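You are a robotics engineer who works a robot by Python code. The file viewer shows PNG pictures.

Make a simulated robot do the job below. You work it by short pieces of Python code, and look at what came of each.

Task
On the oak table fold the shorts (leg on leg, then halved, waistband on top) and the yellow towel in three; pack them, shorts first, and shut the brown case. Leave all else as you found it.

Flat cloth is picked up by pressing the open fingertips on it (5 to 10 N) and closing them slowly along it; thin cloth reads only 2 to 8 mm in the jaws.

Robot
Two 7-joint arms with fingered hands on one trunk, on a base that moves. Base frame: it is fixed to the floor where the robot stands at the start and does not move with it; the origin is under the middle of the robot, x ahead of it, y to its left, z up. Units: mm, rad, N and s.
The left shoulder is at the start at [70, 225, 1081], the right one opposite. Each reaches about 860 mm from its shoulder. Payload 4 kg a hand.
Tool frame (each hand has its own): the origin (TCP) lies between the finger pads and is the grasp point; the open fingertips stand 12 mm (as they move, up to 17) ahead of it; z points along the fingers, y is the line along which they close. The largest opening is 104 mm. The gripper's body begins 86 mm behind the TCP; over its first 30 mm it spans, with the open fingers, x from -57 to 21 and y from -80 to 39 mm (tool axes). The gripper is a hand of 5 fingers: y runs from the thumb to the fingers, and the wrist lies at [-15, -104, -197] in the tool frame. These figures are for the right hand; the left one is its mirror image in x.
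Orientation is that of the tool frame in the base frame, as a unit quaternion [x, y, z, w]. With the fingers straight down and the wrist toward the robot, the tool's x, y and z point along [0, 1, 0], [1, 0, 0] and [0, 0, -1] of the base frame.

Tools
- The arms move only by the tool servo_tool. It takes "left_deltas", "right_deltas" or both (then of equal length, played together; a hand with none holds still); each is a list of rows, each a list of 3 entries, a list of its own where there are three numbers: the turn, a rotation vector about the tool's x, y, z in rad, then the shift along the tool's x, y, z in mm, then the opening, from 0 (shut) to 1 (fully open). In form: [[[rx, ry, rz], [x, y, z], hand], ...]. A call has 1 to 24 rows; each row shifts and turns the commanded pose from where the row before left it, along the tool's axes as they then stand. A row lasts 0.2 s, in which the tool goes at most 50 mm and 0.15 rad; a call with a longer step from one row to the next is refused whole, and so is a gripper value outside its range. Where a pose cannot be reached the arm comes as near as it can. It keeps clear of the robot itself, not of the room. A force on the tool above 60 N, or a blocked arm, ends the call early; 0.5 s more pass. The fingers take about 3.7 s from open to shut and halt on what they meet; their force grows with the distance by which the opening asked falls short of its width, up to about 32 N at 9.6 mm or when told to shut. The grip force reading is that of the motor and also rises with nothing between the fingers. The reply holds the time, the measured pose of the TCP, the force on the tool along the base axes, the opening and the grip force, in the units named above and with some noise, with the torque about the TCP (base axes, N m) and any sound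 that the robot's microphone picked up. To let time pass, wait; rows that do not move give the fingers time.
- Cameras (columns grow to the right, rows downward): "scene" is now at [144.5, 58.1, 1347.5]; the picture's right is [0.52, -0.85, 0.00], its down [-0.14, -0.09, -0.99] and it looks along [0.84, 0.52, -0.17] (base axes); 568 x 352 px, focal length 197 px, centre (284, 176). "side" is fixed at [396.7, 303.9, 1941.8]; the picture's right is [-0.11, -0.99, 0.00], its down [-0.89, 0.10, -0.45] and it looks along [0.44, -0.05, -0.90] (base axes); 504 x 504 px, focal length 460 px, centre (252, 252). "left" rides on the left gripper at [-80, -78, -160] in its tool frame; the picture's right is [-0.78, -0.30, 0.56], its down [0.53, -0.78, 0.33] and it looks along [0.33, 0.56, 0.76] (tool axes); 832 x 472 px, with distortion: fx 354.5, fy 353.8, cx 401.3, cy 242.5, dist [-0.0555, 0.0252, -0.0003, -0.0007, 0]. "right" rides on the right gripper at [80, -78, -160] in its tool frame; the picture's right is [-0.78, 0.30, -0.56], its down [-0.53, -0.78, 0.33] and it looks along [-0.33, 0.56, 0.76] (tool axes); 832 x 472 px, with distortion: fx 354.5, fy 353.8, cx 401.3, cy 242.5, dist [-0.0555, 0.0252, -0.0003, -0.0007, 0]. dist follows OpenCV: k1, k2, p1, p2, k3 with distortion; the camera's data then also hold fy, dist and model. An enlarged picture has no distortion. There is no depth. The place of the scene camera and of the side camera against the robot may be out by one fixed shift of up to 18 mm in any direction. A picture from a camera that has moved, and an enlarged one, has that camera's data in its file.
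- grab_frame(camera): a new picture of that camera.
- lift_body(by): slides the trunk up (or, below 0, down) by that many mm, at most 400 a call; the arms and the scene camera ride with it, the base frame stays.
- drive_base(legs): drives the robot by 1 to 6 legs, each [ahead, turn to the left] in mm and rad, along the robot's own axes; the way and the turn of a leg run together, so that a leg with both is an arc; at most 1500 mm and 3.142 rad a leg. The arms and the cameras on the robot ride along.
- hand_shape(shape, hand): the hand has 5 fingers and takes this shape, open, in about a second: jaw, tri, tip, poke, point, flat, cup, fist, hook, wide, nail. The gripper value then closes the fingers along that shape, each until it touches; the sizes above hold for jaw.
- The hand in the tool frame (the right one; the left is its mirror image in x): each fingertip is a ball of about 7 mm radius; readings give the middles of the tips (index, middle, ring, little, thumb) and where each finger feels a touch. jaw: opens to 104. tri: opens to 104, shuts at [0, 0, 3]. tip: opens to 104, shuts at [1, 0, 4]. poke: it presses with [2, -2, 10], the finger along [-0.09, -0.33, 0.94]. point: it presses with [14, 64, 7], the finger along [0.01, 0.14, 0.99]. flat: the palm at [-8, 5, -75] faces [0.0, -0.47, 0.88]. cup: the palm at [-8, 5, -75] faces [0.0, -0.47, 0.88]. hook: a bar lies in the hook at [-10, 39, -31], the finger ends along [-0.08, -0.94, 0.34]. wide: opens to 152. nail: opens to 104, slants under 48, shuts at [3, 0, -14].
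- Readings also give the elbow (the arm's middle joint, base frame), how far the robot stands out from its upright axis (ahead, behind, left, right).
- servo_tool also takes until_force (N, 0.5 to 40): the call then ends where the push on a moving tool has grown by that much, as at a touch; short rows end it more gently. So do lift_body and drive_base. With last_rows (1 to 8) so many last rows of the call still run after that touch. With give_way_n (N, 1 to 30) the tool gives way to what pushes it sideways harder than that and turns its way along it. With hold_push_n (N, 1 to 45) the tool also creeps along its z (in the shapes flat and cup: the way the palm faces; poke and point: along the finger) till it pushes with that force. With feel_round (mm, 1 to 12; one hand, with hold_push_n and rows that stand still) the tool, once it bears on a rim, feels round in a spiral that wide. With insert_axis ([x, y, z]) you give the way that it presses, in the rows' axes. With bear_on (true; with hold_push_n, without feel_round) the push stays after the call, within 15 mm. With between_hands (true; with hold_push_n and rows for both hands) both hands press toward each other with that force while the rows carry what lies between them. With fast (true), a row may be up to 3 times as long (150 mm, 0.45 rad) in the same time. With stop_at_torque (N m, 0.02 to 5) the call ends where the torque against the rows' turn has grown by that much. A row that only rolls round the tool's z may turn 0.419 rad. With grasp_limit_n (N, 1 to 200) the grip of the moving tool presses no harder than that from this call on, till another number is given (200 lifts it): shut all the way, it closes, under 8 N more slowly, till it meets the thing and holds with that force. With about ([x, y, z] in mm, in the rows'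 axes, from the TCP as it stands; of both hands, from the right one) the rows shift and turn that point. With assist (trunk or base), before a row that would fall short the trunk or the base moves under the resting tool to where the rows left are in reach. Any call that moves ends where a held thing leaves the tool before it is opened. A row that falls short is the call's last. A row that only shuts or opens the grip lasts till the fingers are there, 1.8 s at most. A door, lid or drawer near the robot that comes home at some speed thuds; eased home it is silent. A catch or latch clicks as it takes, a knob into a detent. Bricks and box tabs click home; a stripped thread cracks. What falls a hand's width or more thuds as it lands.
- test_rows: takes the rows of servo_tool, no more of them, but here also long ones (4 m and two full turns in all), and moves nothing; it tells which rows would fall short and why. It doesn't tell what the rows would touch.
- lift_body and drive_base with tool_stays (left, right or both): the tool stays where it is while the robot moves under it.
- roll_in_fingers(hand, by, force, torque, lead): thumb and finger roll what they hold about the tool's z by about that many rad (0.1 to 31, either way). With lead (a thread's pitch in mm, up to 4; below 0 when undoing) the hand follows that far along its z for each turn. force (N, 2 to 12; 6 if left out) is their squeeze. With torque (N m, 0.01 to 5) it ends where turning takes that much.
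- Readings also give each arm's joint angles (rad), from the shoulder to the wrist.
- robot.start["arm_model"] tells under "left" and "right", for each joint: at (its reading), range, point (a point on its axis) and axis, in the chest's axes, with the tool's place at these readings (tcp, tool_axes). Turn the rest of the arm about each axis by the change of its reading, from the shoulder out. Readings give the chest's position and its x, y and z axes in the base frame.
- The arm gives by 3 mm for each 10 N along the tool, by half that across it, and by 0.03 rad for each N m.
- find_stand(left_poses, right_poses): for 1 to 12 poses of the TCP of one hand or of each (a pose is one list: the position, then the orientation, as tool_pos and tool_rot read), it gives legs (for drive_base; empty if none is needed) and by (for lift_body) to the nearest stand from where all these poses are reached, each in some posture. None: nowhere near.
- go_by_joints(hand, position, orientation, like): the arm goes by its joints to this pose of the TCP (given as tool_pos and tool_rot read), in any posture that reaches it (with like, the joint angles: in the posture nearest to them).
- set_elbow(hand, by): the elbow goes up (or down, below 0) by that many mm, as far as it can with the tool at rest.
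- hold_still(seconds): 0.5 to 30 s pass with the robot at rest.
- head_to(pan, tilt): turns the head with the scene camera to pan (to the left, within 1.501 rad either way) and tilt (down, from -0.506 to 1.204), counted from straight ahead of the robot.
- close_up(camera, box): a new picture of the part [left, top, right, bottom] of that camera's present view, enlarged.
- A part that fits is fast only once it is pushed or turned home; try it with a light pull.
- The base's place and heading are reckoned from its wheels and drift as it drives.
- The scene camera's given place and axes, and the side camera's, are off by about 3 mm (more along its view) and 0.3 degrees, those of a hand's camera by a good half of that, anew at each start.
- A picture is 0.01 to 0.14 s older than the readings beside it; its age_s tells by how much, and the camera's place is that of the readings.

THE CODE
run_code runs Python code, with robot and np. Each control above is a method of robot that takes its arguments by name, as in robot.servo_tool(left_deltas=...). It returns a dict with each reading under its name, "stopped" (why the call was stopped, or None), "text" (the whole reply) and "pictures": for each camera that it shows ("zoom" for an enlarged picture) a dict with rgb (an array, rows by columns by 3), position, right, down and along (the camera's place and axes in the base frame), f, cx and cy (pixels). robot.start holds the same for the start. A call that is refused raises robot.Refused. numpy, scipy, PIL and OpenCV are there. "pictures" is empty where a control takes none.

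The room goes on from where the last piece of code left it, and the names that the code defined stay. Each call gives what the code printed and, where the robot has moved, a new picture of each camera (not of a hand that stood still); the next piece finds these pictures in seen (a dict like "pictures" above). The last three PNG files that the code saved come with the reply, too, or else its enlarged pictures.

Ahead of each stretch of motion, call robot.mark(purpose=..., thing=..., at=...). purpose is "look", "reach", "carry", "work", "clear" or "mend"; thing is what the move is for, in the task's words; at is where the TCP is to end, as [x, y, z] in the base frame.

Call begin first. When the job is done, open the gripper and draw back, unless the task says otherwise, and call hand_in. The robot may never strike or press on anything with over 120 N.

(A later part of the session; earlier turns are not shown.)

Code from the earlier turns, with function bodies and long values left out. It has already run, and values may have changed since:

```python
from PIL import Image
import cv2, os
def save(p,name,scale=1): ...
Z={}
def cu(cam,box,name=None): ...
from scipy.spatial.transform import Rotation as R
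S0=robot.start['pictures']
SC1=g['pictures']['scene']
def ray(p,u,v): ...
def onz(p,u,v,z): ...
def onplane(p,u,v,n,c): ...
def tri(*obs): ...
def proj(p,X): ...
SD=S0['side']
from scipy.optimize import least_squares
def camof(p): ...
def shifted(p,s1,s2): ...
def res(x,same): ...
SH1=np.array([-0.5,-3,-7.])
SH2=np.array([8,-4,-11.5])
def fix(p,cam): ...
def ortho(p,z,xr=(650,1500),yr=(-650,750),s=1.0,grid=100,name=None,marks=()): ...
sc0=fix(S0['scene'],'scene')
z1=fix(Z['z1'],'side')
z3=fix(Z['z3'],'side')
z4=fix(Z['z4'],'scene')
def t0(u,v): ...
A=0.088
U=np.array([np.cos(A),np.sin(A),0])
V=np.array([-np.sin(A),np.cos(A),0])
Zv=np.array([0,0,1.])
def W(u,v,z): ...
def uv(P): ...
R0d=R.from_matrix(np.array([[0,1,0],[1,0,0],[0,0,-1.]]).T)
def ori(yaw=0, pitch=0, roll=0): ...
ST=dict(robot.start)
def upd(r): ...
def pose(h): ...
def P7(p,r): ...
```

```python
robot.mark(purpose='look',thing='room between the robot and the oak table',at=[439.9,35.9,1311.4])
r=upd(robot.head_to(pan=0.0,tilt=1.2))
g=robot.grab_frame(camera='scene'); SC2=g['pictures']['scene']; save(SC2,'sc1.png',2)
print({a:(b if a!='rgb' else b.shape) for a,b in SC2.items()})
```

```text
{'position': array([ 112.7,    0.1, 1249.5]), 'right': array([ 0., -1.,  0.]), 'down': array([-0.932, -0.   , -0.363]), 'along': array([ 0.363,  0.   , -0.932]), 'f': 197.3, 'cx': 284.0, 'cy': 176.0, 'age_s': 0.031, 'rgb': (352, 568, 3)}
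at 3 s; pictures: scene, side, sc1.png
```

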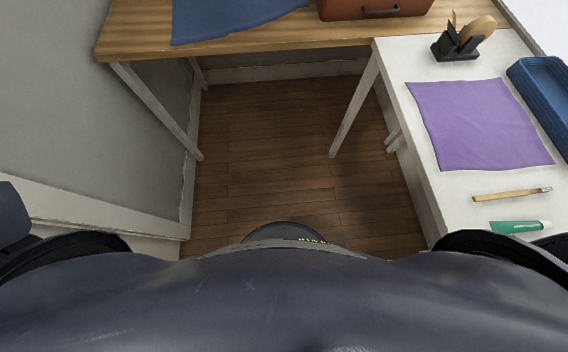

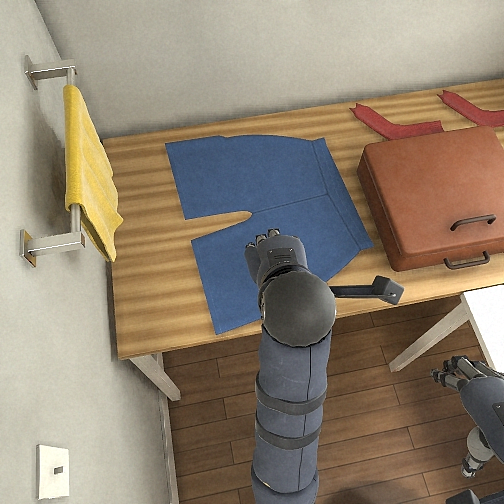

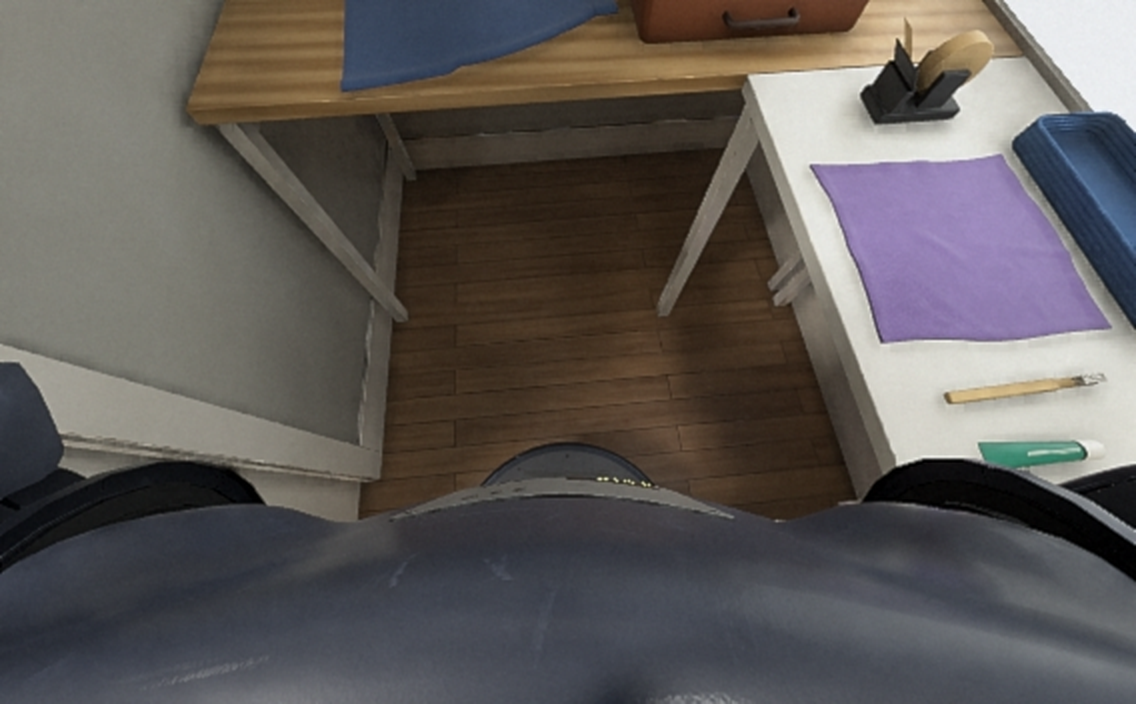

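```python
AM=robot.start['arm_model']
def fk_chest(h,q):
    m=AM[h]; pts=[np.array(p,float) for p in m['point']]; ax=[np.array(a,float)/np.linalg.norm(a) for a in m['axis']]
    Rm=np.eye(3); t=np.zeros(3); out=[]
    for i in range(7):
        out.append(Rm@pts[i]+t)
        Ri=R.from_rotvec(ax[i]*(q[i]-m['at'][i])).as_matrix()
        t=Rm@(pts[i]-Ri@pts[i])+t; Rm=Rm@Ri
    return Rm@np.array(m['tcp'])+t, Rm@np.array(m['tool_axes']).T, out
def chest_now():
    return np.array(ST['chest position'],float), np.array(ST['chest axes'],float).T
def chest_at(u,v,hd,z=1081):
    return W(u,v,z), R.from_rotvec([0,0,A+hd]).as_matrix()
def fk(h,q,ch=None):
    c,C=ch or chest_now(); p,Rm,pts=fk_chest(h,q)
    return c+C@p, C@Rm, [c+C@x for x in pts]
def ik(h,p,r,q0,ch=None,wq=3.0):
    lo,hi=np.array(AM[h]['range']).T; q0=np.clip(np.array(q0,float),lo+1e-3,hi-1e-3); Rt=r.as_matrix()
    def f(q):
        pp,RR,_=fk(h,q,ch)
        return np.concatenate([pp-p,300*R.from_matrix(RR@Rt.T).as_rotvec(),wq*(q-q0)])
    s=least_squares(f,q0,bounds=(lo,hi))
    return s.x, np.linalg.norm(s.fun[:3]), np.linalg.norm(s.fun[3:6])/300
for h in('left','right'):
    print(h,fk(h,ST[h+'_joint angles'])[0])
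ch=chest_at(578,30,-0.06)
for h,p in(('left',W(1372,315,808)),('right',W(1298,-105,808))):
    q,e,er=ik(h,p,ori(0.09),ST[h+'_joint angles'],ch); print(h,q,e,er,uv(fk(h,q,ch)[2][3]))
def sim_legs(legs,s=None):
    x,y,t=s if s is not None else ST['robot x, y, heading']
    for L,th in legs:
        if abs(th)<1e-6: x+=L*np.cos(t); y+=L*np.sin(t)
        else: x+=L/th*(np.sin(t+th)-np.sin(t)); y-=L/th*(np.cos(t+th)-np.cos(t))
        t+=th
    return np.array([x,y,t])
def plan_legs(u,v,hd,frac=0.5):
    T=W(u,v,0); s=ST['robot x, y, heading']
    def mk(x): return [[x[0]*frac,x[1]],[x[0]*(1-frac),A+hd-s[2]-x[1]]]
    d=(T[0]-s[0])*np.cos(s[2])+(T[1]-s[1])*np.sin(s[2])
    f=least_squares(lambda x:(sim_legs(mk(x))[:2]-T[:2]),[d,0.01])
    return [[float(round(a,1)),float(round(b,4))] for a,b in mk(f.x)]
legs=plan_legs(575,30,-0.06); print(legs,sim_legs(legs))
```

```text
left [ 646.367  225.594 1311.301]
right [ 439.259   36.089 1311.587]
left [ 1.203  0.427 -0.793  0.707  0.709 -1.056  0.294] 0.06498616392959024 0.00023612038015418857 [958.9 356.5 984.3]
right [ 1.694  0.269 -2.103  1.073 -1.723  0.699 -2.275] 0.03505308702935558 0.00016400512852888735 [ 950.8 -289.2 1110.7]
[[289.4, 0.2758], [289.4, -0.2468]] [570.149  80.407   0.028]
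at 3 s; pictures: none, as the robot has not moved
```

```python
def brief(r):
    upd(r)
    print('t',r.get('time'),'stopped',r.get('stopped'),'| base',r.get('robot x, y, heading'),'chest z',r.get('chest position',[0,0,0])[2], '| sounds',[ (k,v) for k,v in r.items() if 'sound' in k or 'heard' in k])
    for h in('left','right'):
        p,rr=pose(h)
        print(' ',h,'uvz',uv(p),'F',ST[h+'_contact_force'],'w',ST[h+'_grip_width'],'gf',ST[h+'_grasp_force'],'elbow',uv(ST[h+'_elbow']),'q',ST[h+'_joint angles'],[ (k,v) for k,v in r.items() if k.startswith(h) and 'touch' in k])
    extra=[l for l in r['text'].split('\n') if not any(l.startswith(k) for k in('time','left_','right_','trunk','robot x','stands','chest','head'))]
    if extra: print('  ',extra)
    return r
robot.mark(purpose='reach',thing='shorts',at=list(W(1235,225,1311)))
r=brief(robot.drive_base(legs=legs))
r=upd(robot.head_to(pan=0.1,tilt=0.75))
```

```text
t 7.3 stopped None | base [571.9, 83.4, 0.032] chest z 1081.0 | sounds []
  left uvz [1236.2  221.6 1311.2] F [1.1, -0.2, 1.0] w 103.7 gf 0.0 elbow [ 923.6  272.9 1281. ] q [2.182, 0.145, -0.764, 0.356, 0.792, -1.791, 0.106] []
  right uvz [1018.7   44.  1311.7] F [-1.7, 1.2, 1.0] w 103.7 gf 0.1 elbow [ 791.1 -215.4 1372. ] q [2.651, 0.094, -1.684, 1.141, -1.145, 1.688, -2.093] []
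at 9 s; pictures: scene, right, left, side
```

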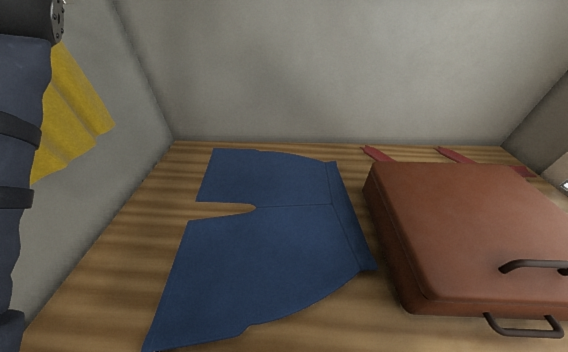

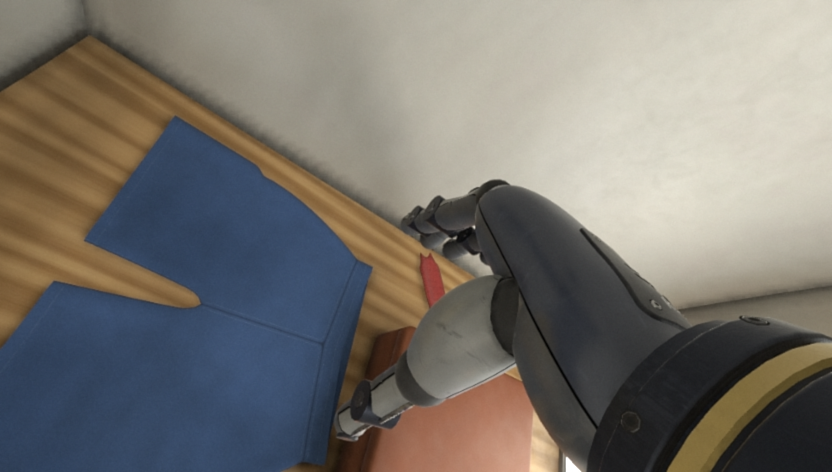

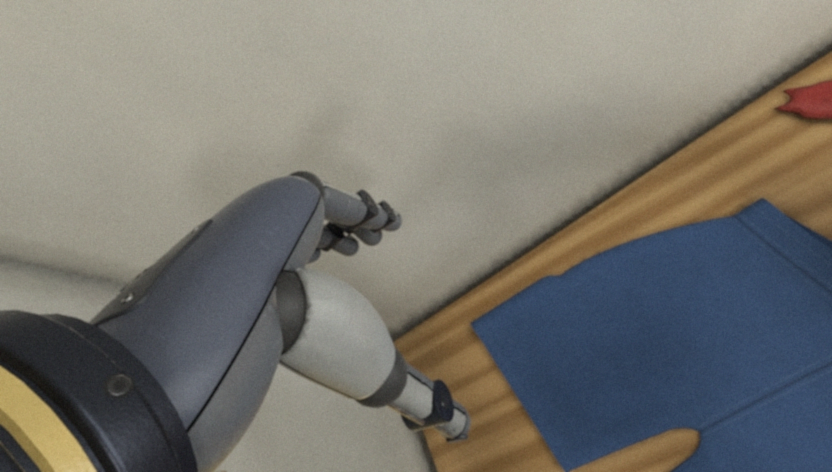

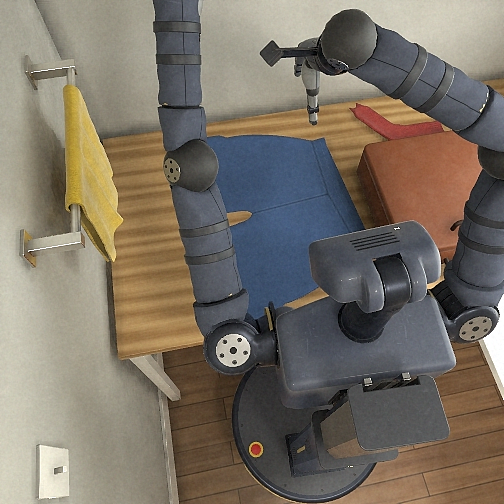

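```python
SA=dict(seen)
p=cu('left',[440,170,820,386],'a1'); p=cu('right',[70,90,400,330],'a2'); p=cu('scene',[180,125,380,249],'a3')
```

```text
at 9 s; pictures: a1.png, a2.png, a3.png
```

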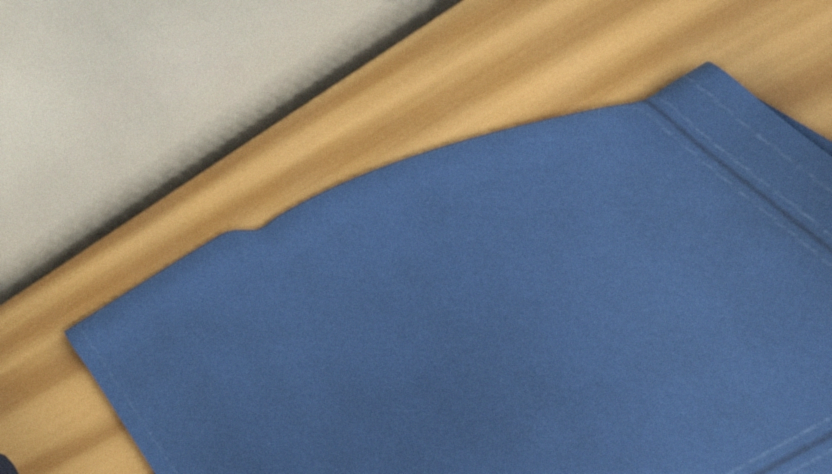

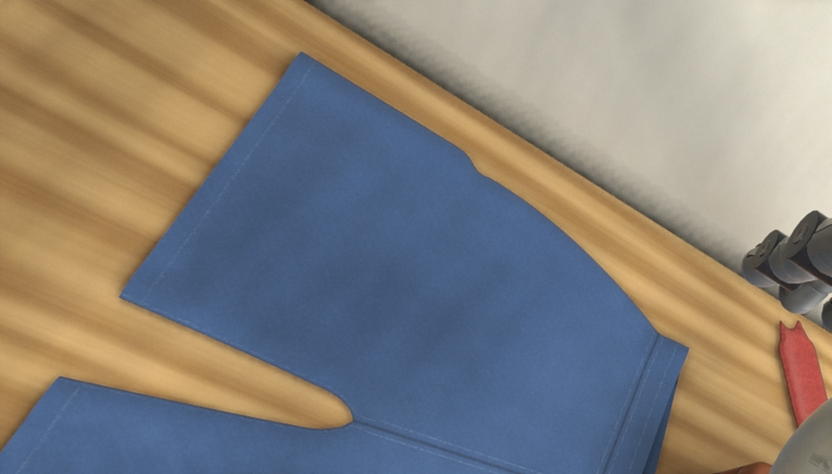

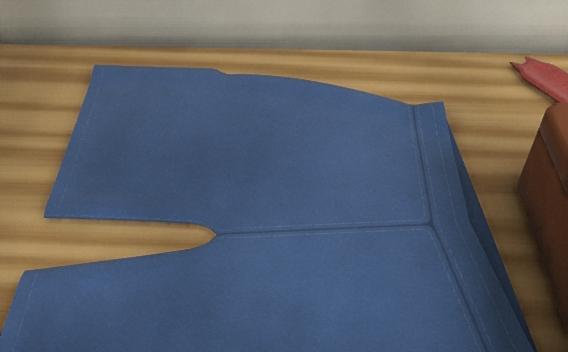

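```python
def fixs(p):
    q=dict(p); t=ST['robot x, y, heading'][2]; q['position']=np.array(p['position'])+SH2; return q
a1,a2,a3=Z['a1'],Z['a2'],fixs(Z['a3'])
for nm,ob in {'hem far outer':[(a1,65,333),(a2,301,52),(a3,94,65)],'notch':[(a1,256,230),(a2,479,171),(a3,228,74)],'waistband base':[(a1,647,99),(a2,659,334),(a3,412,104)],'waist far':[(a1,709,62),(a2,689,348),(a3,443,101)],'crotch':[(SA['left'],699,431),(a2,353,419),(a3,217,235)],'sock':[(SA['left'],776,110),(a2,780,321),(a3,509,62)],'hem far inner':[(a2,119,296),(a3,44,217)],'hem near inner':[(a2,59,376),(a3,25,271)]}.items():
    X,e=tri(*ob); X2,e2=tri(*ob[:2]); print(nm,uv(X),e,'hands',uv(X2),e2)
def orthoR(p,z,ur=(700,1500),vr=(-650,600),s=1.0,grid=100,name=None,marks=()):
    q=dict(p); M=np.array([U,V,Zv])
    for k in('position','right','down','along'): q[k]=M@np.array(p[k],float)
    return ortho(q,z,ur,vr,s,grid,name,marks)
im1=orthoR(fixs(SA['scene']),798,(720,1480),(-300,560),name='o1.png',s=1.2)
im2=orthoR(SA['right'],798,(720,1480),(-300,560),name='o2.png',s=1.2)
```

```text
hem far outer [1391.1  348.2  804.1] [0.6, 0.4, 0.3] hands [1390.   347.7  806.2] [0.4, 0.4]
notch [1380.5  154.4  800.7] [2.0, 0.5, 2.4] hands [1379.2  155.5  802.8] [0.7, 0.7]
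waistband base [1310.3 -100.5  810.4] [1.6, 1.7, 0.4] hands [1312.3 -102.6  804.7] [1.4, 1.4]
waist far [1309.8 -138.8  816.8] [0.8, 1.7, 0.9] hands [1311.2 -140.3  812.4] [1.1, 1.1]
crotch [1093.4  129.3  801.7] [0.7, 2.1, 2.3] hands [1093.   130.4  805.3] [0.9, 0.9]
sock [1415.1 -251.3  808.8] [0.9, 1.2, 0.2] hands [1414.4 -250.5  810.2] [1.0, 1.0]
hem far inner [1111.5  320.8  799.8] [1.8, 1.8] hands [1111.5  320.8  799.8] [1.8, 1.8]
hem near inner [1043.   314.8  798.8] [1.7, 1.7] hands [1043.   314.8  798.8] [1.7, 1.7]
at 9 s; pictures: o1.png, o2.png
```

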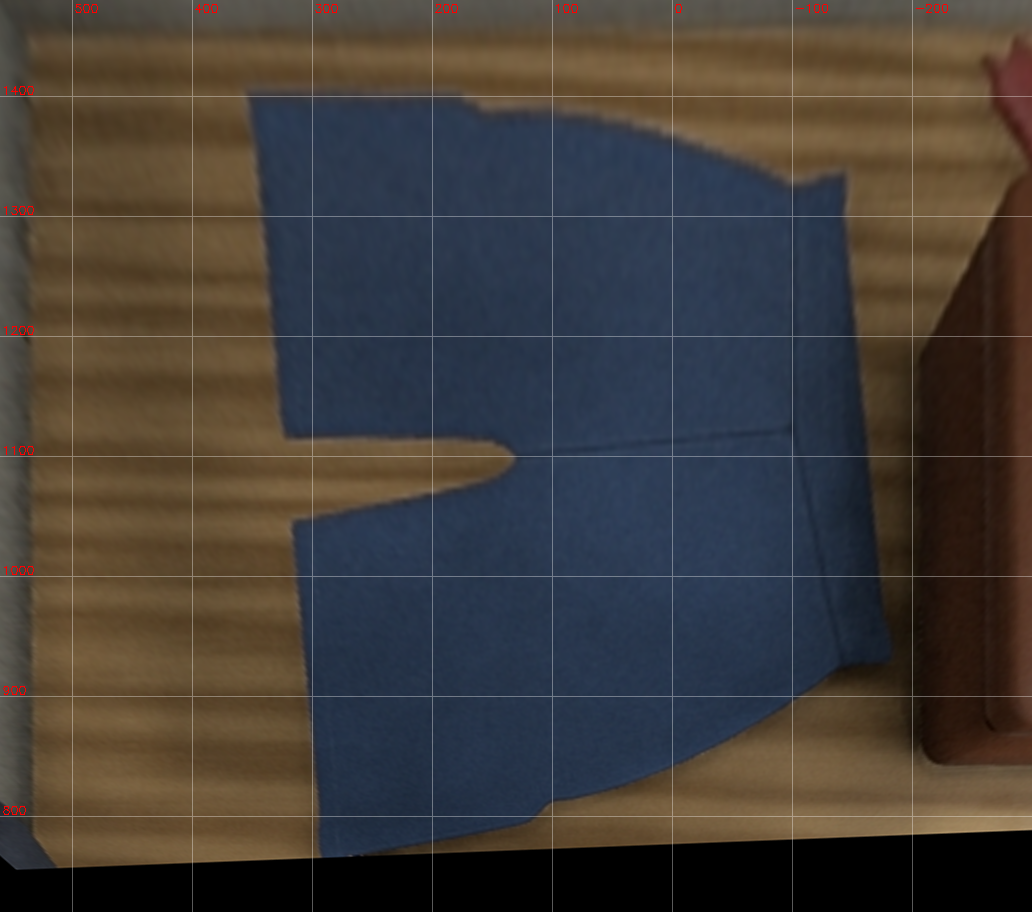

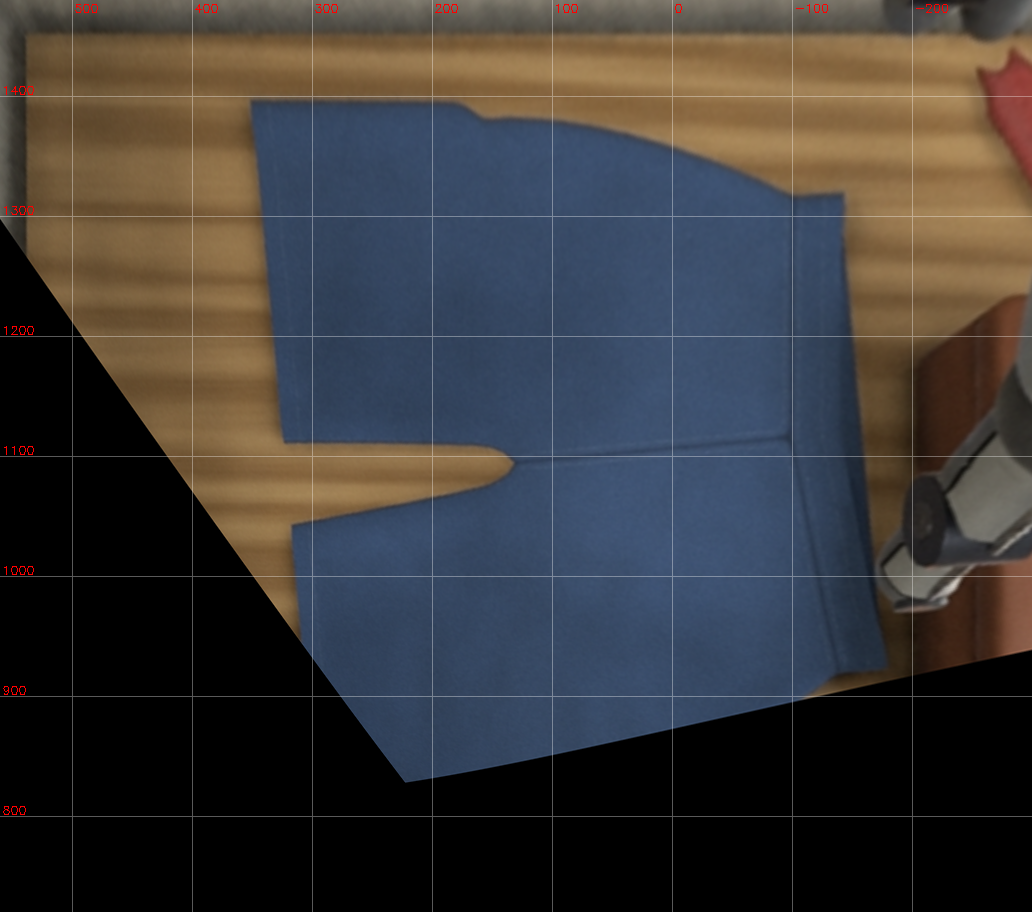

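```python
from scipy.spatial.transform import Slerp
from scipy.interpolate import PchipInterpolator
GR={'left':1.0,'right':1.0}
def sample(h,wps,n,ease=True,start=None):
    # wps: list of (pos,rot,grip); smooth path through them, n rows
    p0,r0=start[:2] if start else pose(h); g0=start[2] if start else GR[h]
    P=[p0];Rs=[r0];G=[g0]
    for w in wps:
        P.append(np.array(w[0],float) if w[0] is not None else P[-1]); Rs.append(w[1] if w[1] is not None else Rs[-1]); G.append(w[2] if len(w)>2 and w[2] is not None else G[-1])
    d=[max(np.linalg.norm(P[i+1]-P[i]),330*(Rs[i].inv()*Rs[i+1]).magnitude(),1e-3) for i in range(len(P)-1)]
    s=np.concatenate([[0],np.cumsum(d)]); s/=s[-1]
    t=np.arange(1,n+1)/n
    if ease:
        a=min(0.25,2.0/n); vv=1/(1-a)
        t=np.where(t<a,vv*t*t/(2*a),np.where(t>1-a,1-vv*(1-t)**2/(2*a),vv*(t-a/2)))
    t=np.clip(t,0,1)
    Pi=PchipInterpolator(s,np.array(P))(t); Ri=Slerp(s,R.concatenate(Rs))(t); Gi=np.interp(t,s,G)
    return [(Pi[i],Ri[i],float(Gi[i])) for i in range(n)],(p0,r0)
def torows(seq,st):
    p,r=st; rows=[]
    for pn,rn,g in seq:
        rows.append([[float(x) for x in (r.inv()*rn).as_rotvec()],[float(x) for x in r.inv().apply(pn-p)],float(np.clip(g,0,1))]); p,r=pn,rn
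    return rows
def plan(left=None,right=None,step=45,rstep=0.14,nmin=2,ease=True):
    W_={h:w for h,w in(('left',left),('right',right)) if w is not None}
    n=nmin
    while True:
        out={h:torows(*sample(h,w,n,ease)) for h,w in W_.items()}
        if all(np.linalg.norm(x[1])<=step and np.linalg.norm(x[0])<=rstep for rows in out.values() for x in rows): return out
        n+=1
def test(out):
    n=len(next(iter(out.values())))
    if n>24:
        k=int(np.ceil(n/24)); o2={}
        for h,rows in out.items():
            o2[h]=[]
            for i in range(0,n,k):
                rr=R.identity(); pp=np.zeros(3)
                for x in rows[i:i+k]: pp=pp+rr.apply(x[1]); rr=rr*R.from_rotvec(x[0])
                o2[h].append([list(map(float,rr.as_rotvec())),list(map(float,pp)),x[2]])
        out=o2
    r=robot.test_rows(**{h+'_deltas':v for h,v in out.items()}); print('TEST',n,'rows:',r['text']); return r
def run(out,quiet=False,**kw):
    n=len(next(iter(out.values()))); k=int(np.ceil(n/24)); m=int(np.ceil(n/k))
    for i in range(0,n,m):
        r=robot.servo_tool(**{h+'_deltas':v[i:i+m] for h,v in out.items()},**kw); upd(r)
        for h,v in out.items(): GR[h]=v[i:i+m][-1][2]
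        if r.get('stopped'): break
    if not quiet or r.get('stopped'): brief(r)
    return r
OL=ori(0.05); OR_=ori(0.09)
gl=W(1369,312,835); gr=W(1289,-105,838)
o=plan(left=[(W(1330,290,1000),OL,0.5),(gl,OL,0.5)],right=[(W(1220,-70,1030),OR_,0.5),(gr,OR_,0.5)])
test(o)
o2=plan(left=[(W(1330,290,1000),OL,0.5),(W(1369,312,803),OL,0.5)],right=[(W(1220,-70,1030),OR_,0.5),(W(1289,-105,803),OR_,0.5)]); test(o2)
```

```text
TEST 16 rows: every row is in reach
left fingertips at the last pose, as now bent (base frame): [[1394.0, 432.0, 832.0], [1393.0, 449.0, 831.0], [1392.0, 466.0, 835.0], [1387.0, 481.0, 854.0], [1278.0, 422.0, 833.0]]
right fingertips at the last pose, as now bent (base frame): [[1349.0, 25.0, 835.0], [1353.0, 8.0, 834.0], [1356.0, -9.0, 838.0], [1356.0, -24.0, 857.0], [1235.0, -2.0, 836.0]]
TEST 16 rows: every row is in reach
left fingertips at the last pose, as now bent (base frame): [[1394.0, 432.0, 800.0], [1393.0, 449.0, 799.0], [1392.0, 466.0, 803.0], [1387.0, 481.0, 822.0], [1277.0, 422.0, 801.0]]
right fingertips at the last pose, as now bent (base frame): [[1349.0, 25.0, 801.0], [1353.0, 8.0, 800.0], [1356.0, -9.0, 804.0], [1357.0, -24.0, 823.0], [1235.0, -2.0, 801.0]]
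at 9 s; pictures: scene, side
```

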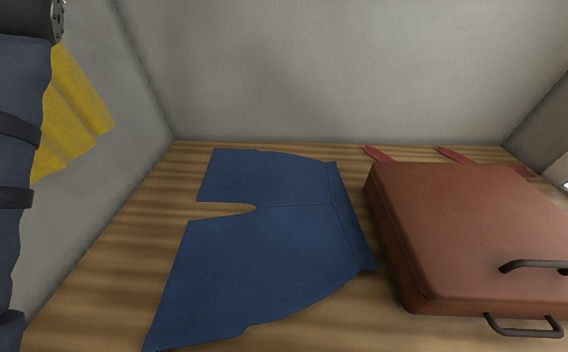

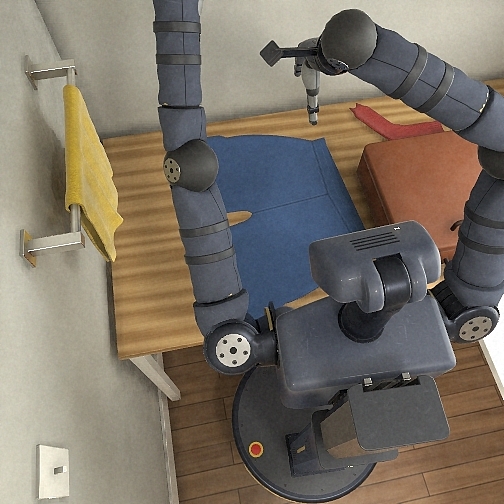

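```python
robot.mark(purpose='reach',thing='shorts',at=list(gl))
r=run(o)
print(ST['left_fingertips'],ST['right_fingertips'])
```

```text
t 12.3 stopped None | base [571.9, 83.4, 0.032] chest z 1080.8 | sounds []
  left uvz [1369.2  311.1  834. ] F [0.2, -0.1, 1.6] w 52.2 gf 0.0 elbow [958.7 364.2 990. ] q [1.22, 0.436, -0.759, 0.764, 0.717, -1.121, 0.258] []
  right uvz [1288.9 -105.4  837.8] F [-0.7, 1.2, 1.8] w 51.4 gf 0.1 elbow [ 944.4 -299.2 1131. ] q [1.758, 0.318, -2.087, 1.164, -1.731, 0.749, -2.248] []
   ["left joints allow a turn about the tool's z of: [0.524, -0.873]", "right joints allow a turn about the tool's z of: [1.222, -0.349]"]
[[-6.2, 33.4, 4.0], [11.5, 33.0, 4.0], [26.7, 34.6, 0.3], [42.1, 35.4, -12.2], [0.8, -33.9, 3.4]] [[5.2, 32.8, 4.2], [-10.9, 33.6, 3.8], [-26.5, 34.1, -0.2], [-41.9, 36.0, -11.7], [0.9, -34.0, 2.7]]
at 12 s; pictures: scene, right, left, side
```

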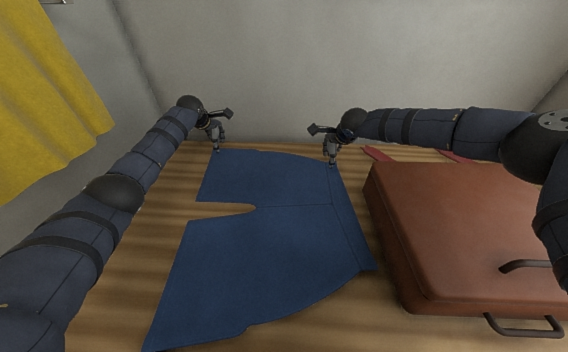

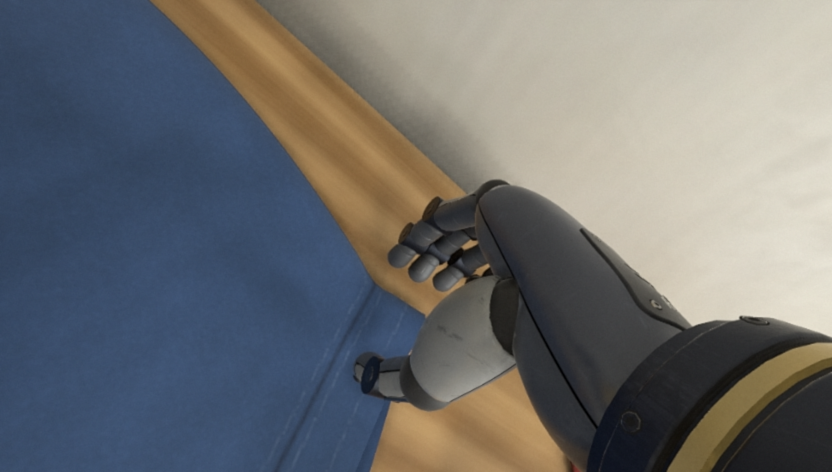

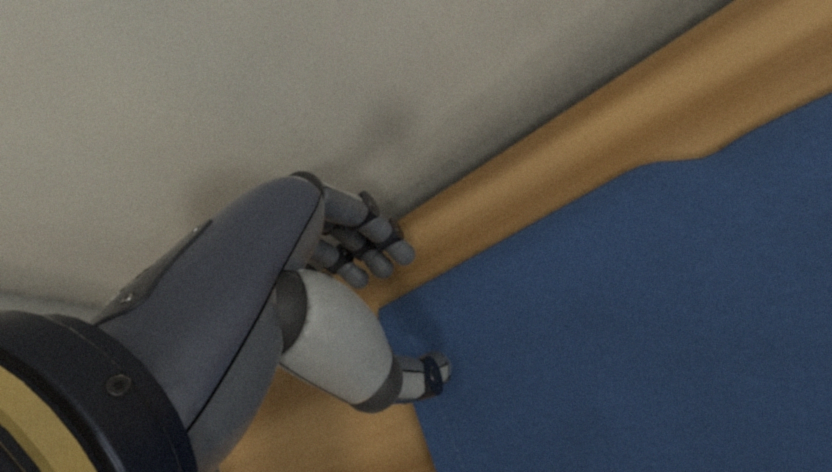

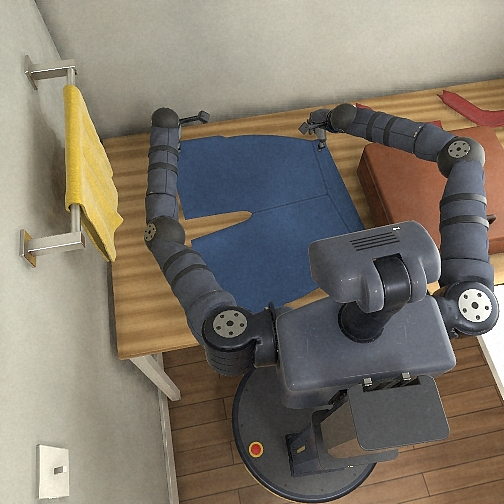

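```python
def tips(h):
    p,r=pose(h); return p+r.apply(np.array(ST[h+'_fingertips'],float))
def draw(p,pts,name,col=(255,0,0),scale=1.5,box=None):
    im=cv2.resize(p['rgb'],None,fx=scale,fy=scale,interpolation=cv2.INTER_CUBIC)
    for q in proj(p,pts): cv2.circle(im,(int((q[0]+.5)*scale),int((q[1]+.5)*scale)),4,col,1)
    if box: im=im[int(box[1]*scale):int(box[3]*scale),int(box[0]*scale):int(box[2]*scale)]
    Image.fromarray(im).save(name)
SB=dict(seen)
for h in('left','right'):
    T=tips(h); T2=T.copy(); T2[:,2]=798
    draw(SB[h],np.vstack([T,T2]),h+'.png',scale=3,box=(280,170,560,472))
    print(h,[uv(t) for t in T])
X,e=tri((SB['left'],378,309),(a1,65,333),(a2,301,52)); print(uv(X),e)
X,e=tri((SB['left'],703,157),(a1,256,230),(a2,479,171)); print(uv(X),e)
X,e=tri((SB['right'],375,284),(a1,647,99),(a2,659,334)); print(uv(X),e)
print([uv(onz(SB['left'],u,v,800)) for u,v in((378,309),(450,268),(550,215),(640,166))])
print([uv(onz(SB['right'],u,v,803)) for u,v in((375,284),(425,314),(340,226),(300,170))])
```

```text
left [array([1402.9,  306.4,  830. ]), array([1401.7,  324.1,  829.9]), array([1402.6,  339.3,  833.5]), array([1402.7,  354.8,  846. ]), array([1335.3,  310.3,  830.7])]
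right [array([1321.2,  -97.4,  833.7]), array([1323.3, -113.4,  834.1]), array([1325.1, -128.9,  838.2]), array([1328.3, -144.1,  849.7]), array([1255. , -107.4,  835. ])]
[1390.4  347.6  806.7] [1.2, 0.7, 0.7]
[1376.8  155.1  808.1] [0.5, 1.2, 0.9]
[1312.1 -102.1  805.6] [0.4, 1.6, 1.3]
[array([1395.3,  352.2,  800. ]), array([1395.8,  292.3,  800. ]), array([1393.8,  224.8,  800. ]), array([1392.9,  174.1,  800. ])]
[array([1313.8, -102.7,  803. ]), array([1318.1, -145.9,  803. ]), array([1333.1,  -62.6,  803. ]), array([1348.6,  -20.8,  803. ])]
at 12 s; pictures: left.png, right.png
```

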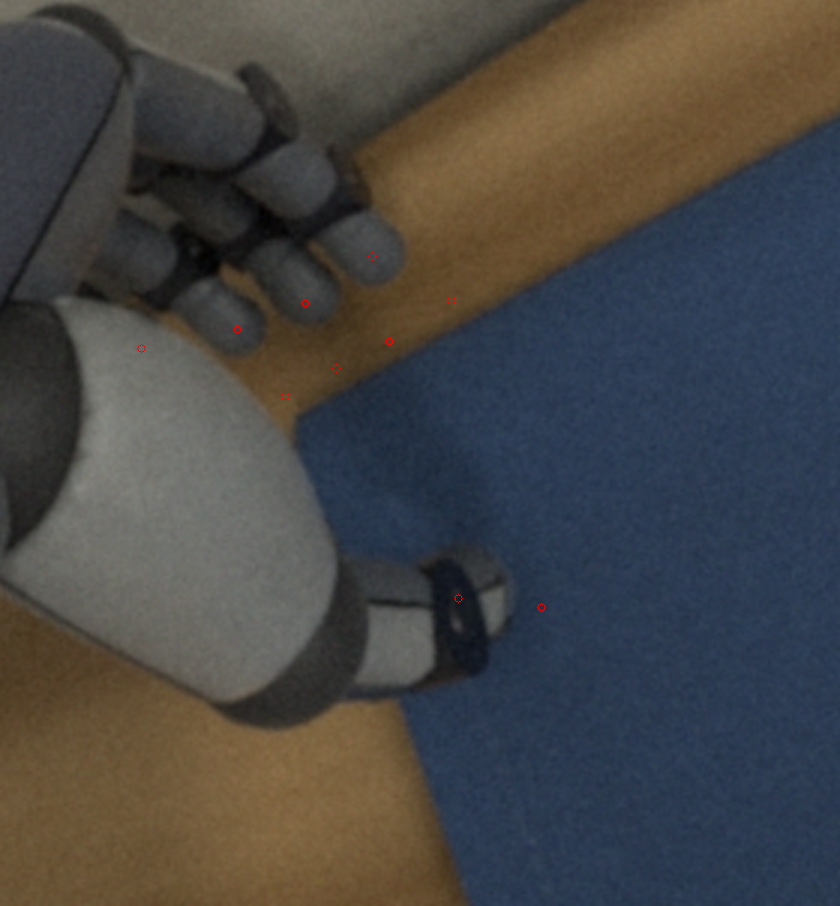

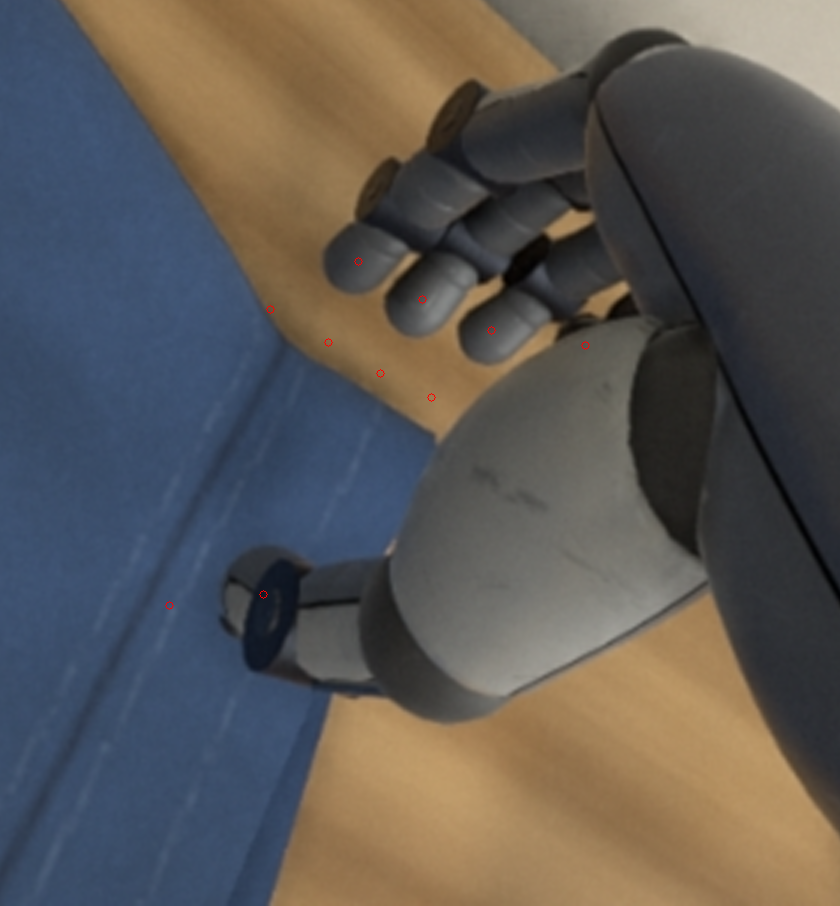

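```python
def still(n,**g): return {h:[[[0,0,0],[0,0,0],float(v)] for _ in range(n)] for h,v in g.items()}
robot.mark(purpose='reach',thing='shorts',at=list(W(1369,312,806)))
o=plan(left=[(W(1369,312,815),OL,0.5)],right=[(W(1290,-106,815),OR_,0.5)],step=12)
r=run(o)
r=run(still(7,left=0.5,right=0.5),hold_push_n=6)
print(r['text'])
```

```text
t 13.2 stopped None | base [571.9, 83.4, 0.032] chest z 1080.8 | sounds []
  left uvz [1368.9  311.9  815.2] F [0.5, -0.2, 1.6] w 52.2 gf 0.1 elbow [957.5 362.2 982. ] q [1.194, 0.429, -0.764, 0.752, 0.698, -1.089, 0.271] []
  right uvz [1289.6 -105.2  815.3] F [-1.3, 3.0, 3.1] w 51.5 gf 0.1 elbow [ 946.4 -298.3 1117. ] q [1.716, 0.312, -2.093, 1.143, -1.752, 0.71, -2.246] []
   ["left joints allow a turn about the tool's z of: [0.524, -0.873]", "right joints allow a turn about the tool's z of: [1.222, -0.349]"]
t 15.1 stopped None | base [571.9, 83.4, 0.032] chest z 1080.8 | sounds []
  left uvz [1368.   311.5  813. ] F [0.6, -1.0, 6.6] w 52.0 gf 0.0 elbow [957.5 361.3 981. ] q [1.19, 0.428, -0.764, 0.749, 0.698, -1.084, 0.271] []
  right uvz [1289.1 -105.4  813.9] F [0.6, 3.6, 5.5] w 51.4 gf 0.3 elbow [ 946.5 -297.3 1116. ] q [1.712, 0.311, -2.093, 1.14, -1.752, 0.709, -2.248] []
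   ["left joints allow a turn about the tool's z of: [0.524, -0.873]", "right joints allow a turn about the tool's z of: [1.222, -0.349]"]
time: 15.1
left_tool_pos: [1335.3, 430.5, 813.0]
left_tool_rot: [0.654, 0.756, 0.0, -0.002]
left_contact_force: [0.6, -1.0, 6.6]
left_mean force: [0.44, -0.4, 4.21]
left_wrist_torque: [0.17, 0.34, 0.39]
left_grip_width: 52.0
left_grasp_force: 0.0
left_shape: jaw
left_fingertips: [[-6.2, 33.4, 4.0], [11.5, 33.0, 4.0], [26.7, 34.6, 0.3], [42.1, 35.4, -12.2], [0.8, -33.9, 3.4]]
left_joint angles: [1.19, 0.428, -0.764, 0.749, 0.698, -1.084, 0.271]
left_elbow: [922.0, 444.0, 981.0]
right_tool_pos: [1293.4, 8.3, 813.9]
right_tool_rot: [0.64, 0.768, 0.002, -0.002]
right_contact_force: [0.6, 3.6, 5.5]
right_mean force: [0.43, 3.53, 4.96]
right_wrist_torque: [-0.43, 0.37, -0.08]
right_grip_width: 51.4
right_grasp_force: 0.3
right_shape: jaw
right_fingertips: [[5.2, 32.8, 4.2], [-10.9, 33.6, 3.8], [-26.5, 34.1, -0.2], [-41.9, 36.0, -11.7], [0.5, -32.7, 2.6]]
right_joint angles: [1.712, 0.311, -2.093, 1.14, -1.752, 0.709, -2.248]
right_elbow: [969.0, -213.0, 1116.0]
left joints allow a turn about the tool's z of: [0.524, -0.873]
right joints allow a turn about the tool's z of: [1.222, -0.349]
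trunk travel left (down, up): [-576.0, 364.0]
robot x, y, heading: [571.9, 83.4, 0.032]
stands out: [840.0, 270.0, 420.0, 390.0]
chest position: [572.1, 84.5, 1080.8]
chest axes: [[0.9996, 0.0293, 0.0007], [-0.0293, 0.9996, 0.0002], [-0.0007, -0.0002, 1.0]]
head pan, tilt: [0.098, 0.752]
at 15 s; pictures: scene, right, left, side
```

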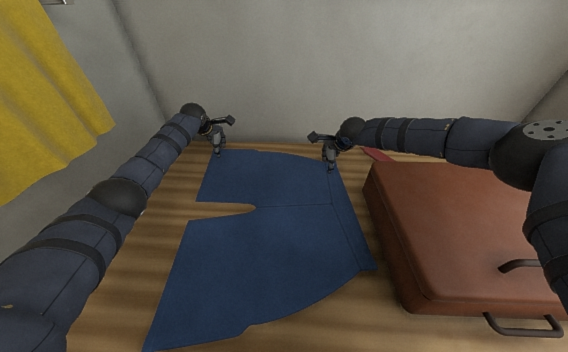

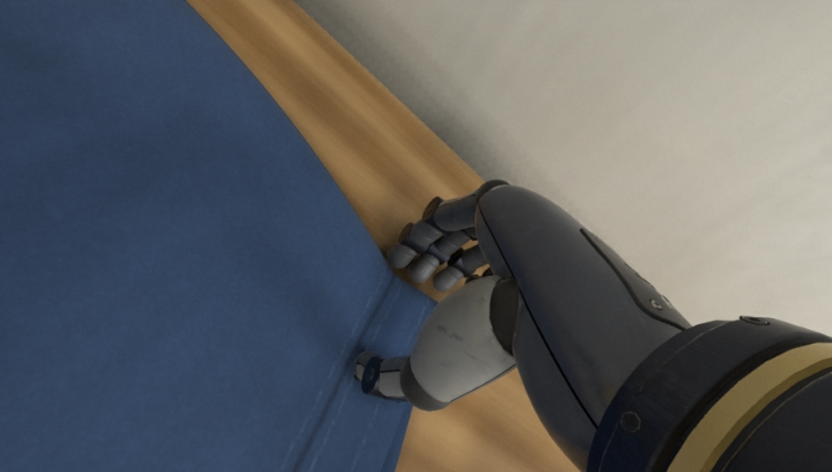

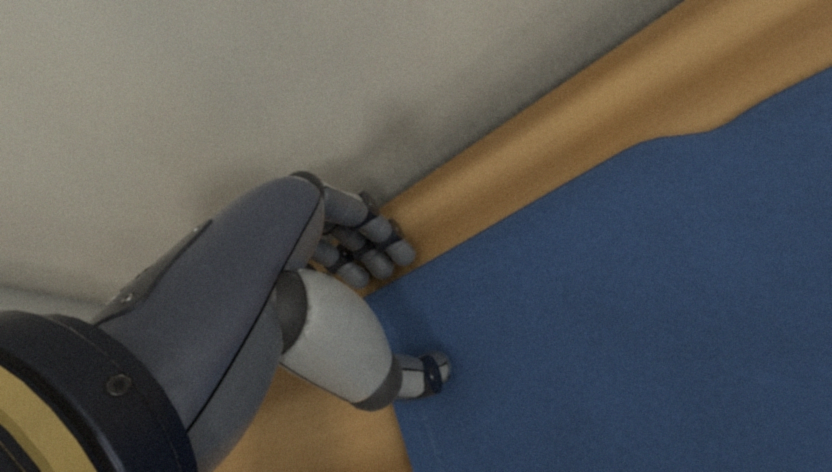

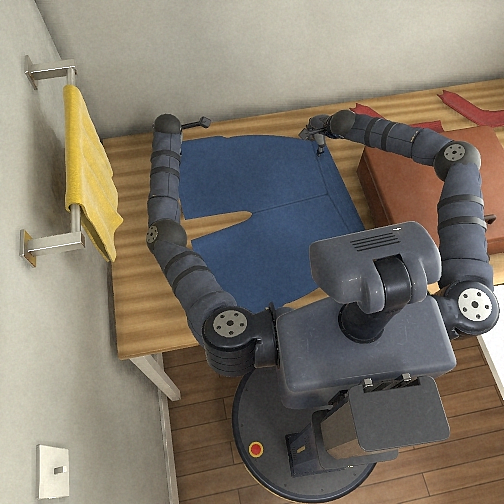

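```python
robot.mark(purpose='work',thing='shorts',at=list(pose('left')[0]))
gs=[0.5,0.5]+list(np.linspace(0.46,0,13))+[0,0,0]
o={h:[[[0,0,0],[0,0,0],float(g)] for g in gs] for h in('left','right')}
r=run(o,hold_push_n=7)
print(r['text'])
```

```text
t 21.7 stopped None | base [571.9, 83.4, 0.032] chest z 1080.8 | sounds []
  left uvz [1367.9  312.2  812. ] F [0.3, 0.7, 7.7] w 5.0 gf 31.9 elbow [956.5 362.3 979. ] q [1.183, 0.429, -0.759, 0.75, 0.698, -1.072, 0.267] [('left_touch', [[-9.9, 12.2, 12.0], None, None, None, None])]
  right uvz [1289.2 -105.1  813.1] F [-3.4, 1.2, 9.6] w 5.0 gf 32.1 elbow [ 947.5 -297.4 1114. ] q [1.707, 0.309, -2.093, 1.136, -1.759, 0.703, -2.244] []
   ["left joints allow a turn about the tool's z of: [0.524, -0.873]", "right joints allow a turn about the tool's z of: [1.222, -0.349]"]
time: 21.7
left_tool_pos: [1335.2, 431.2, 812.0]
left_tool_rot: [0.655, 0.756, 0.003, 0.004]
left_contact_force: [0.3, 0.7, 7.7]
left_mean force: [0.42, -0.71, 6.5]
left_wrist_torque: [0.14, -0.06, 0.24]
left_grip_width: 5.0
left_grasp_force: 31.9
left_shape: jaw
left_fingertips: [[-6.9, 11.5, 3.7], [12.0, 7.4, 1.7], [27.8, 5.0, -0.3], [42.2, 6.9, -11.8], [-3.6, -2.2, -0.3]]
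left_touch: [[-9.9, 12.2, 12.0], -, -, -, -]
left_joint angles: [1.183, 0.429, -0.759, 0.75, 0.698, -1.072, 0.267]
left_elbow: [921.0, 445.0, 979.0]
right_tool_pos: [1293.4, 8.6, 813.1]
right_tool_rot: [0.639, 0.769, 0.004, 0.0]
right_contact_force: [-3.4, 1.2, 9.6]
right_mean force: [-0.9, 1.72, 6.65]
right_wrist_torque: [-0.19, -0.04, 0.08]
right_grip_width: 5.0
right_grasp_force: 32.1
right_shape: jaw
right_fingertips: [[6.3, 12.6, 4.9], [-12.2, 7.3, 2.2], [-27.4, 5.8, 0.9], [-42.5, 7.5, -11.9], [4.1, -1.0, 0.0]]
right_joint angles: [1.707, 0.309, -2.093, 1.136, -1.759, 0.703, -2.244]
right_elbow: [970.0, -213.0, 1114.0]
left joints allow a turn about the tool's z of: [0.524, -0.873]
right joints allow a turn about the tool's z of: [1.222, -0.349]
trunk travel left (down, up): [-576.0, 364.0]
robot x, y, heading: [571.9, 83.4, 0.032]
stands out: [820.0, 270.0, 420.0, 390.0]
chest position: [570.9, 84.6, 1080.8]
chest axes: [[0.9996, 0.0296, 0.0019], [-0.0296, 0.9996, 0.0001], [-0.0019, -0.0001, 1.0]]
head pan, tilt: [0.098, 0.752]
at 22 s; pictures: scene, right, left, side
```

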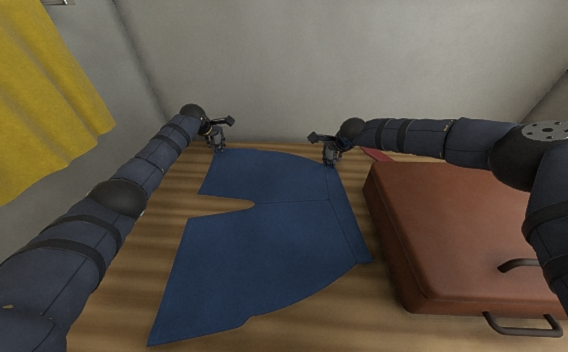

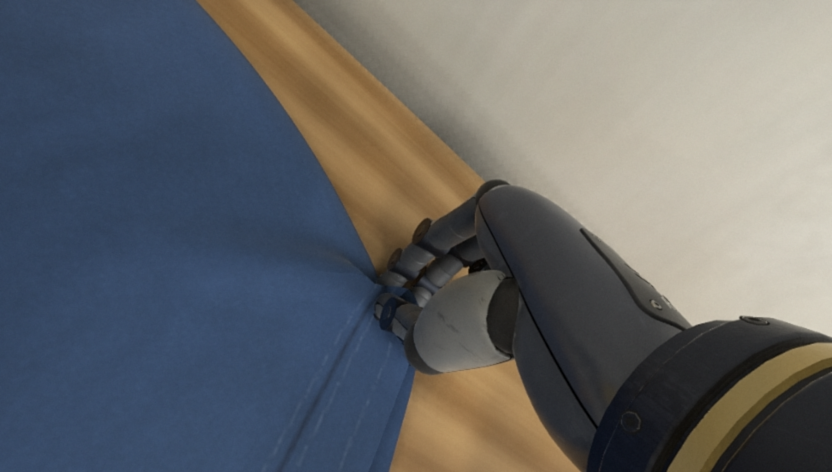

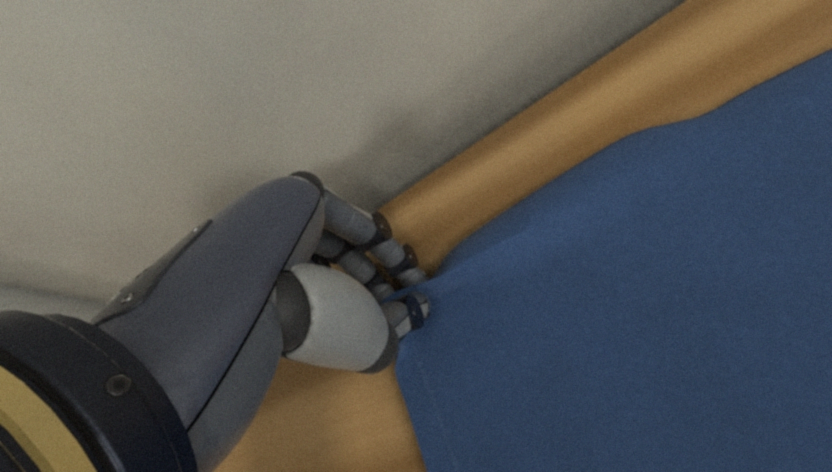

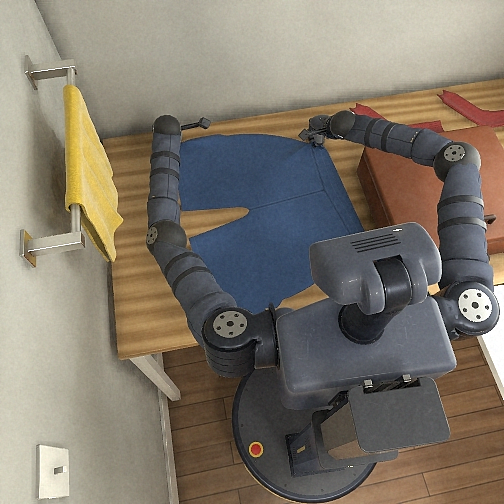

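```python
SC=dict(seen)
orthoR(fixs(SC['scene']),801,(720,1480),(-300,560),name='o1.png',s=1.2)
robot.mark(purpose='work',thing='shorts',at=list(W(1230,300,975)))
o=plan(left=[(W(1358,311,840),OL,0),(W(1230,300,975),ori(0.06,0.2),0)],right=[(W(1282,-106,835),OR_,0),(W(1202,-113,925),ori(0.09,0.2),0)],step=20)
test(o)
r=run(o)
```

```text
TEST 14 rows: every row is in reach
left fingertips at the last pose, as now bent (base frame): [[1214.0, 402.0, 968.0], [1206.0, 420.0, 969.0], [1201.0, 435.0, 971.0], [1199.0, 450.0, 983.0], [1199.0, 403.0, 969.0]]
right fingertips at the last pose, as now bent (base frame): [[1221.0, 2.0, 919.0], [1218.0, -17.0, 921.0], [1219.0, -32.0, 922.0], [1221.0, -48.0, 934.0], [1207.0, -4.0, 921.0]]
t 24.9 stopped None | base [571.9, 83.4, 0.032] chest z 1080.3 | sounds []
  left uvz [1231.7  299.8  969.9] F [2.0, -0.9, -0.8] w 1.3 gf 32.3 elbow [888.  472.8 979. ] q [1.059, 0.81, -0.632, 1.765, 0.71, -1.517, 0.653] []
  right uvz [1203.5 -113.2  921. ] F [0.0, 0.9, 1.0] w 1.3 gf 31.5 elbow [ 887.4 -375.4 1194. ] q [2.014, 0.576, -2.115, 1.782, -2.138, 0.852, -1.761] []
   ["left joints allow a turn about the tool's z of: [2.269, -2.793]", "right joints allow a turn about the tool's z of: [5.411, -0.524]"]
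at 25 s; pictures: scene, right, left, side, o1.png
```

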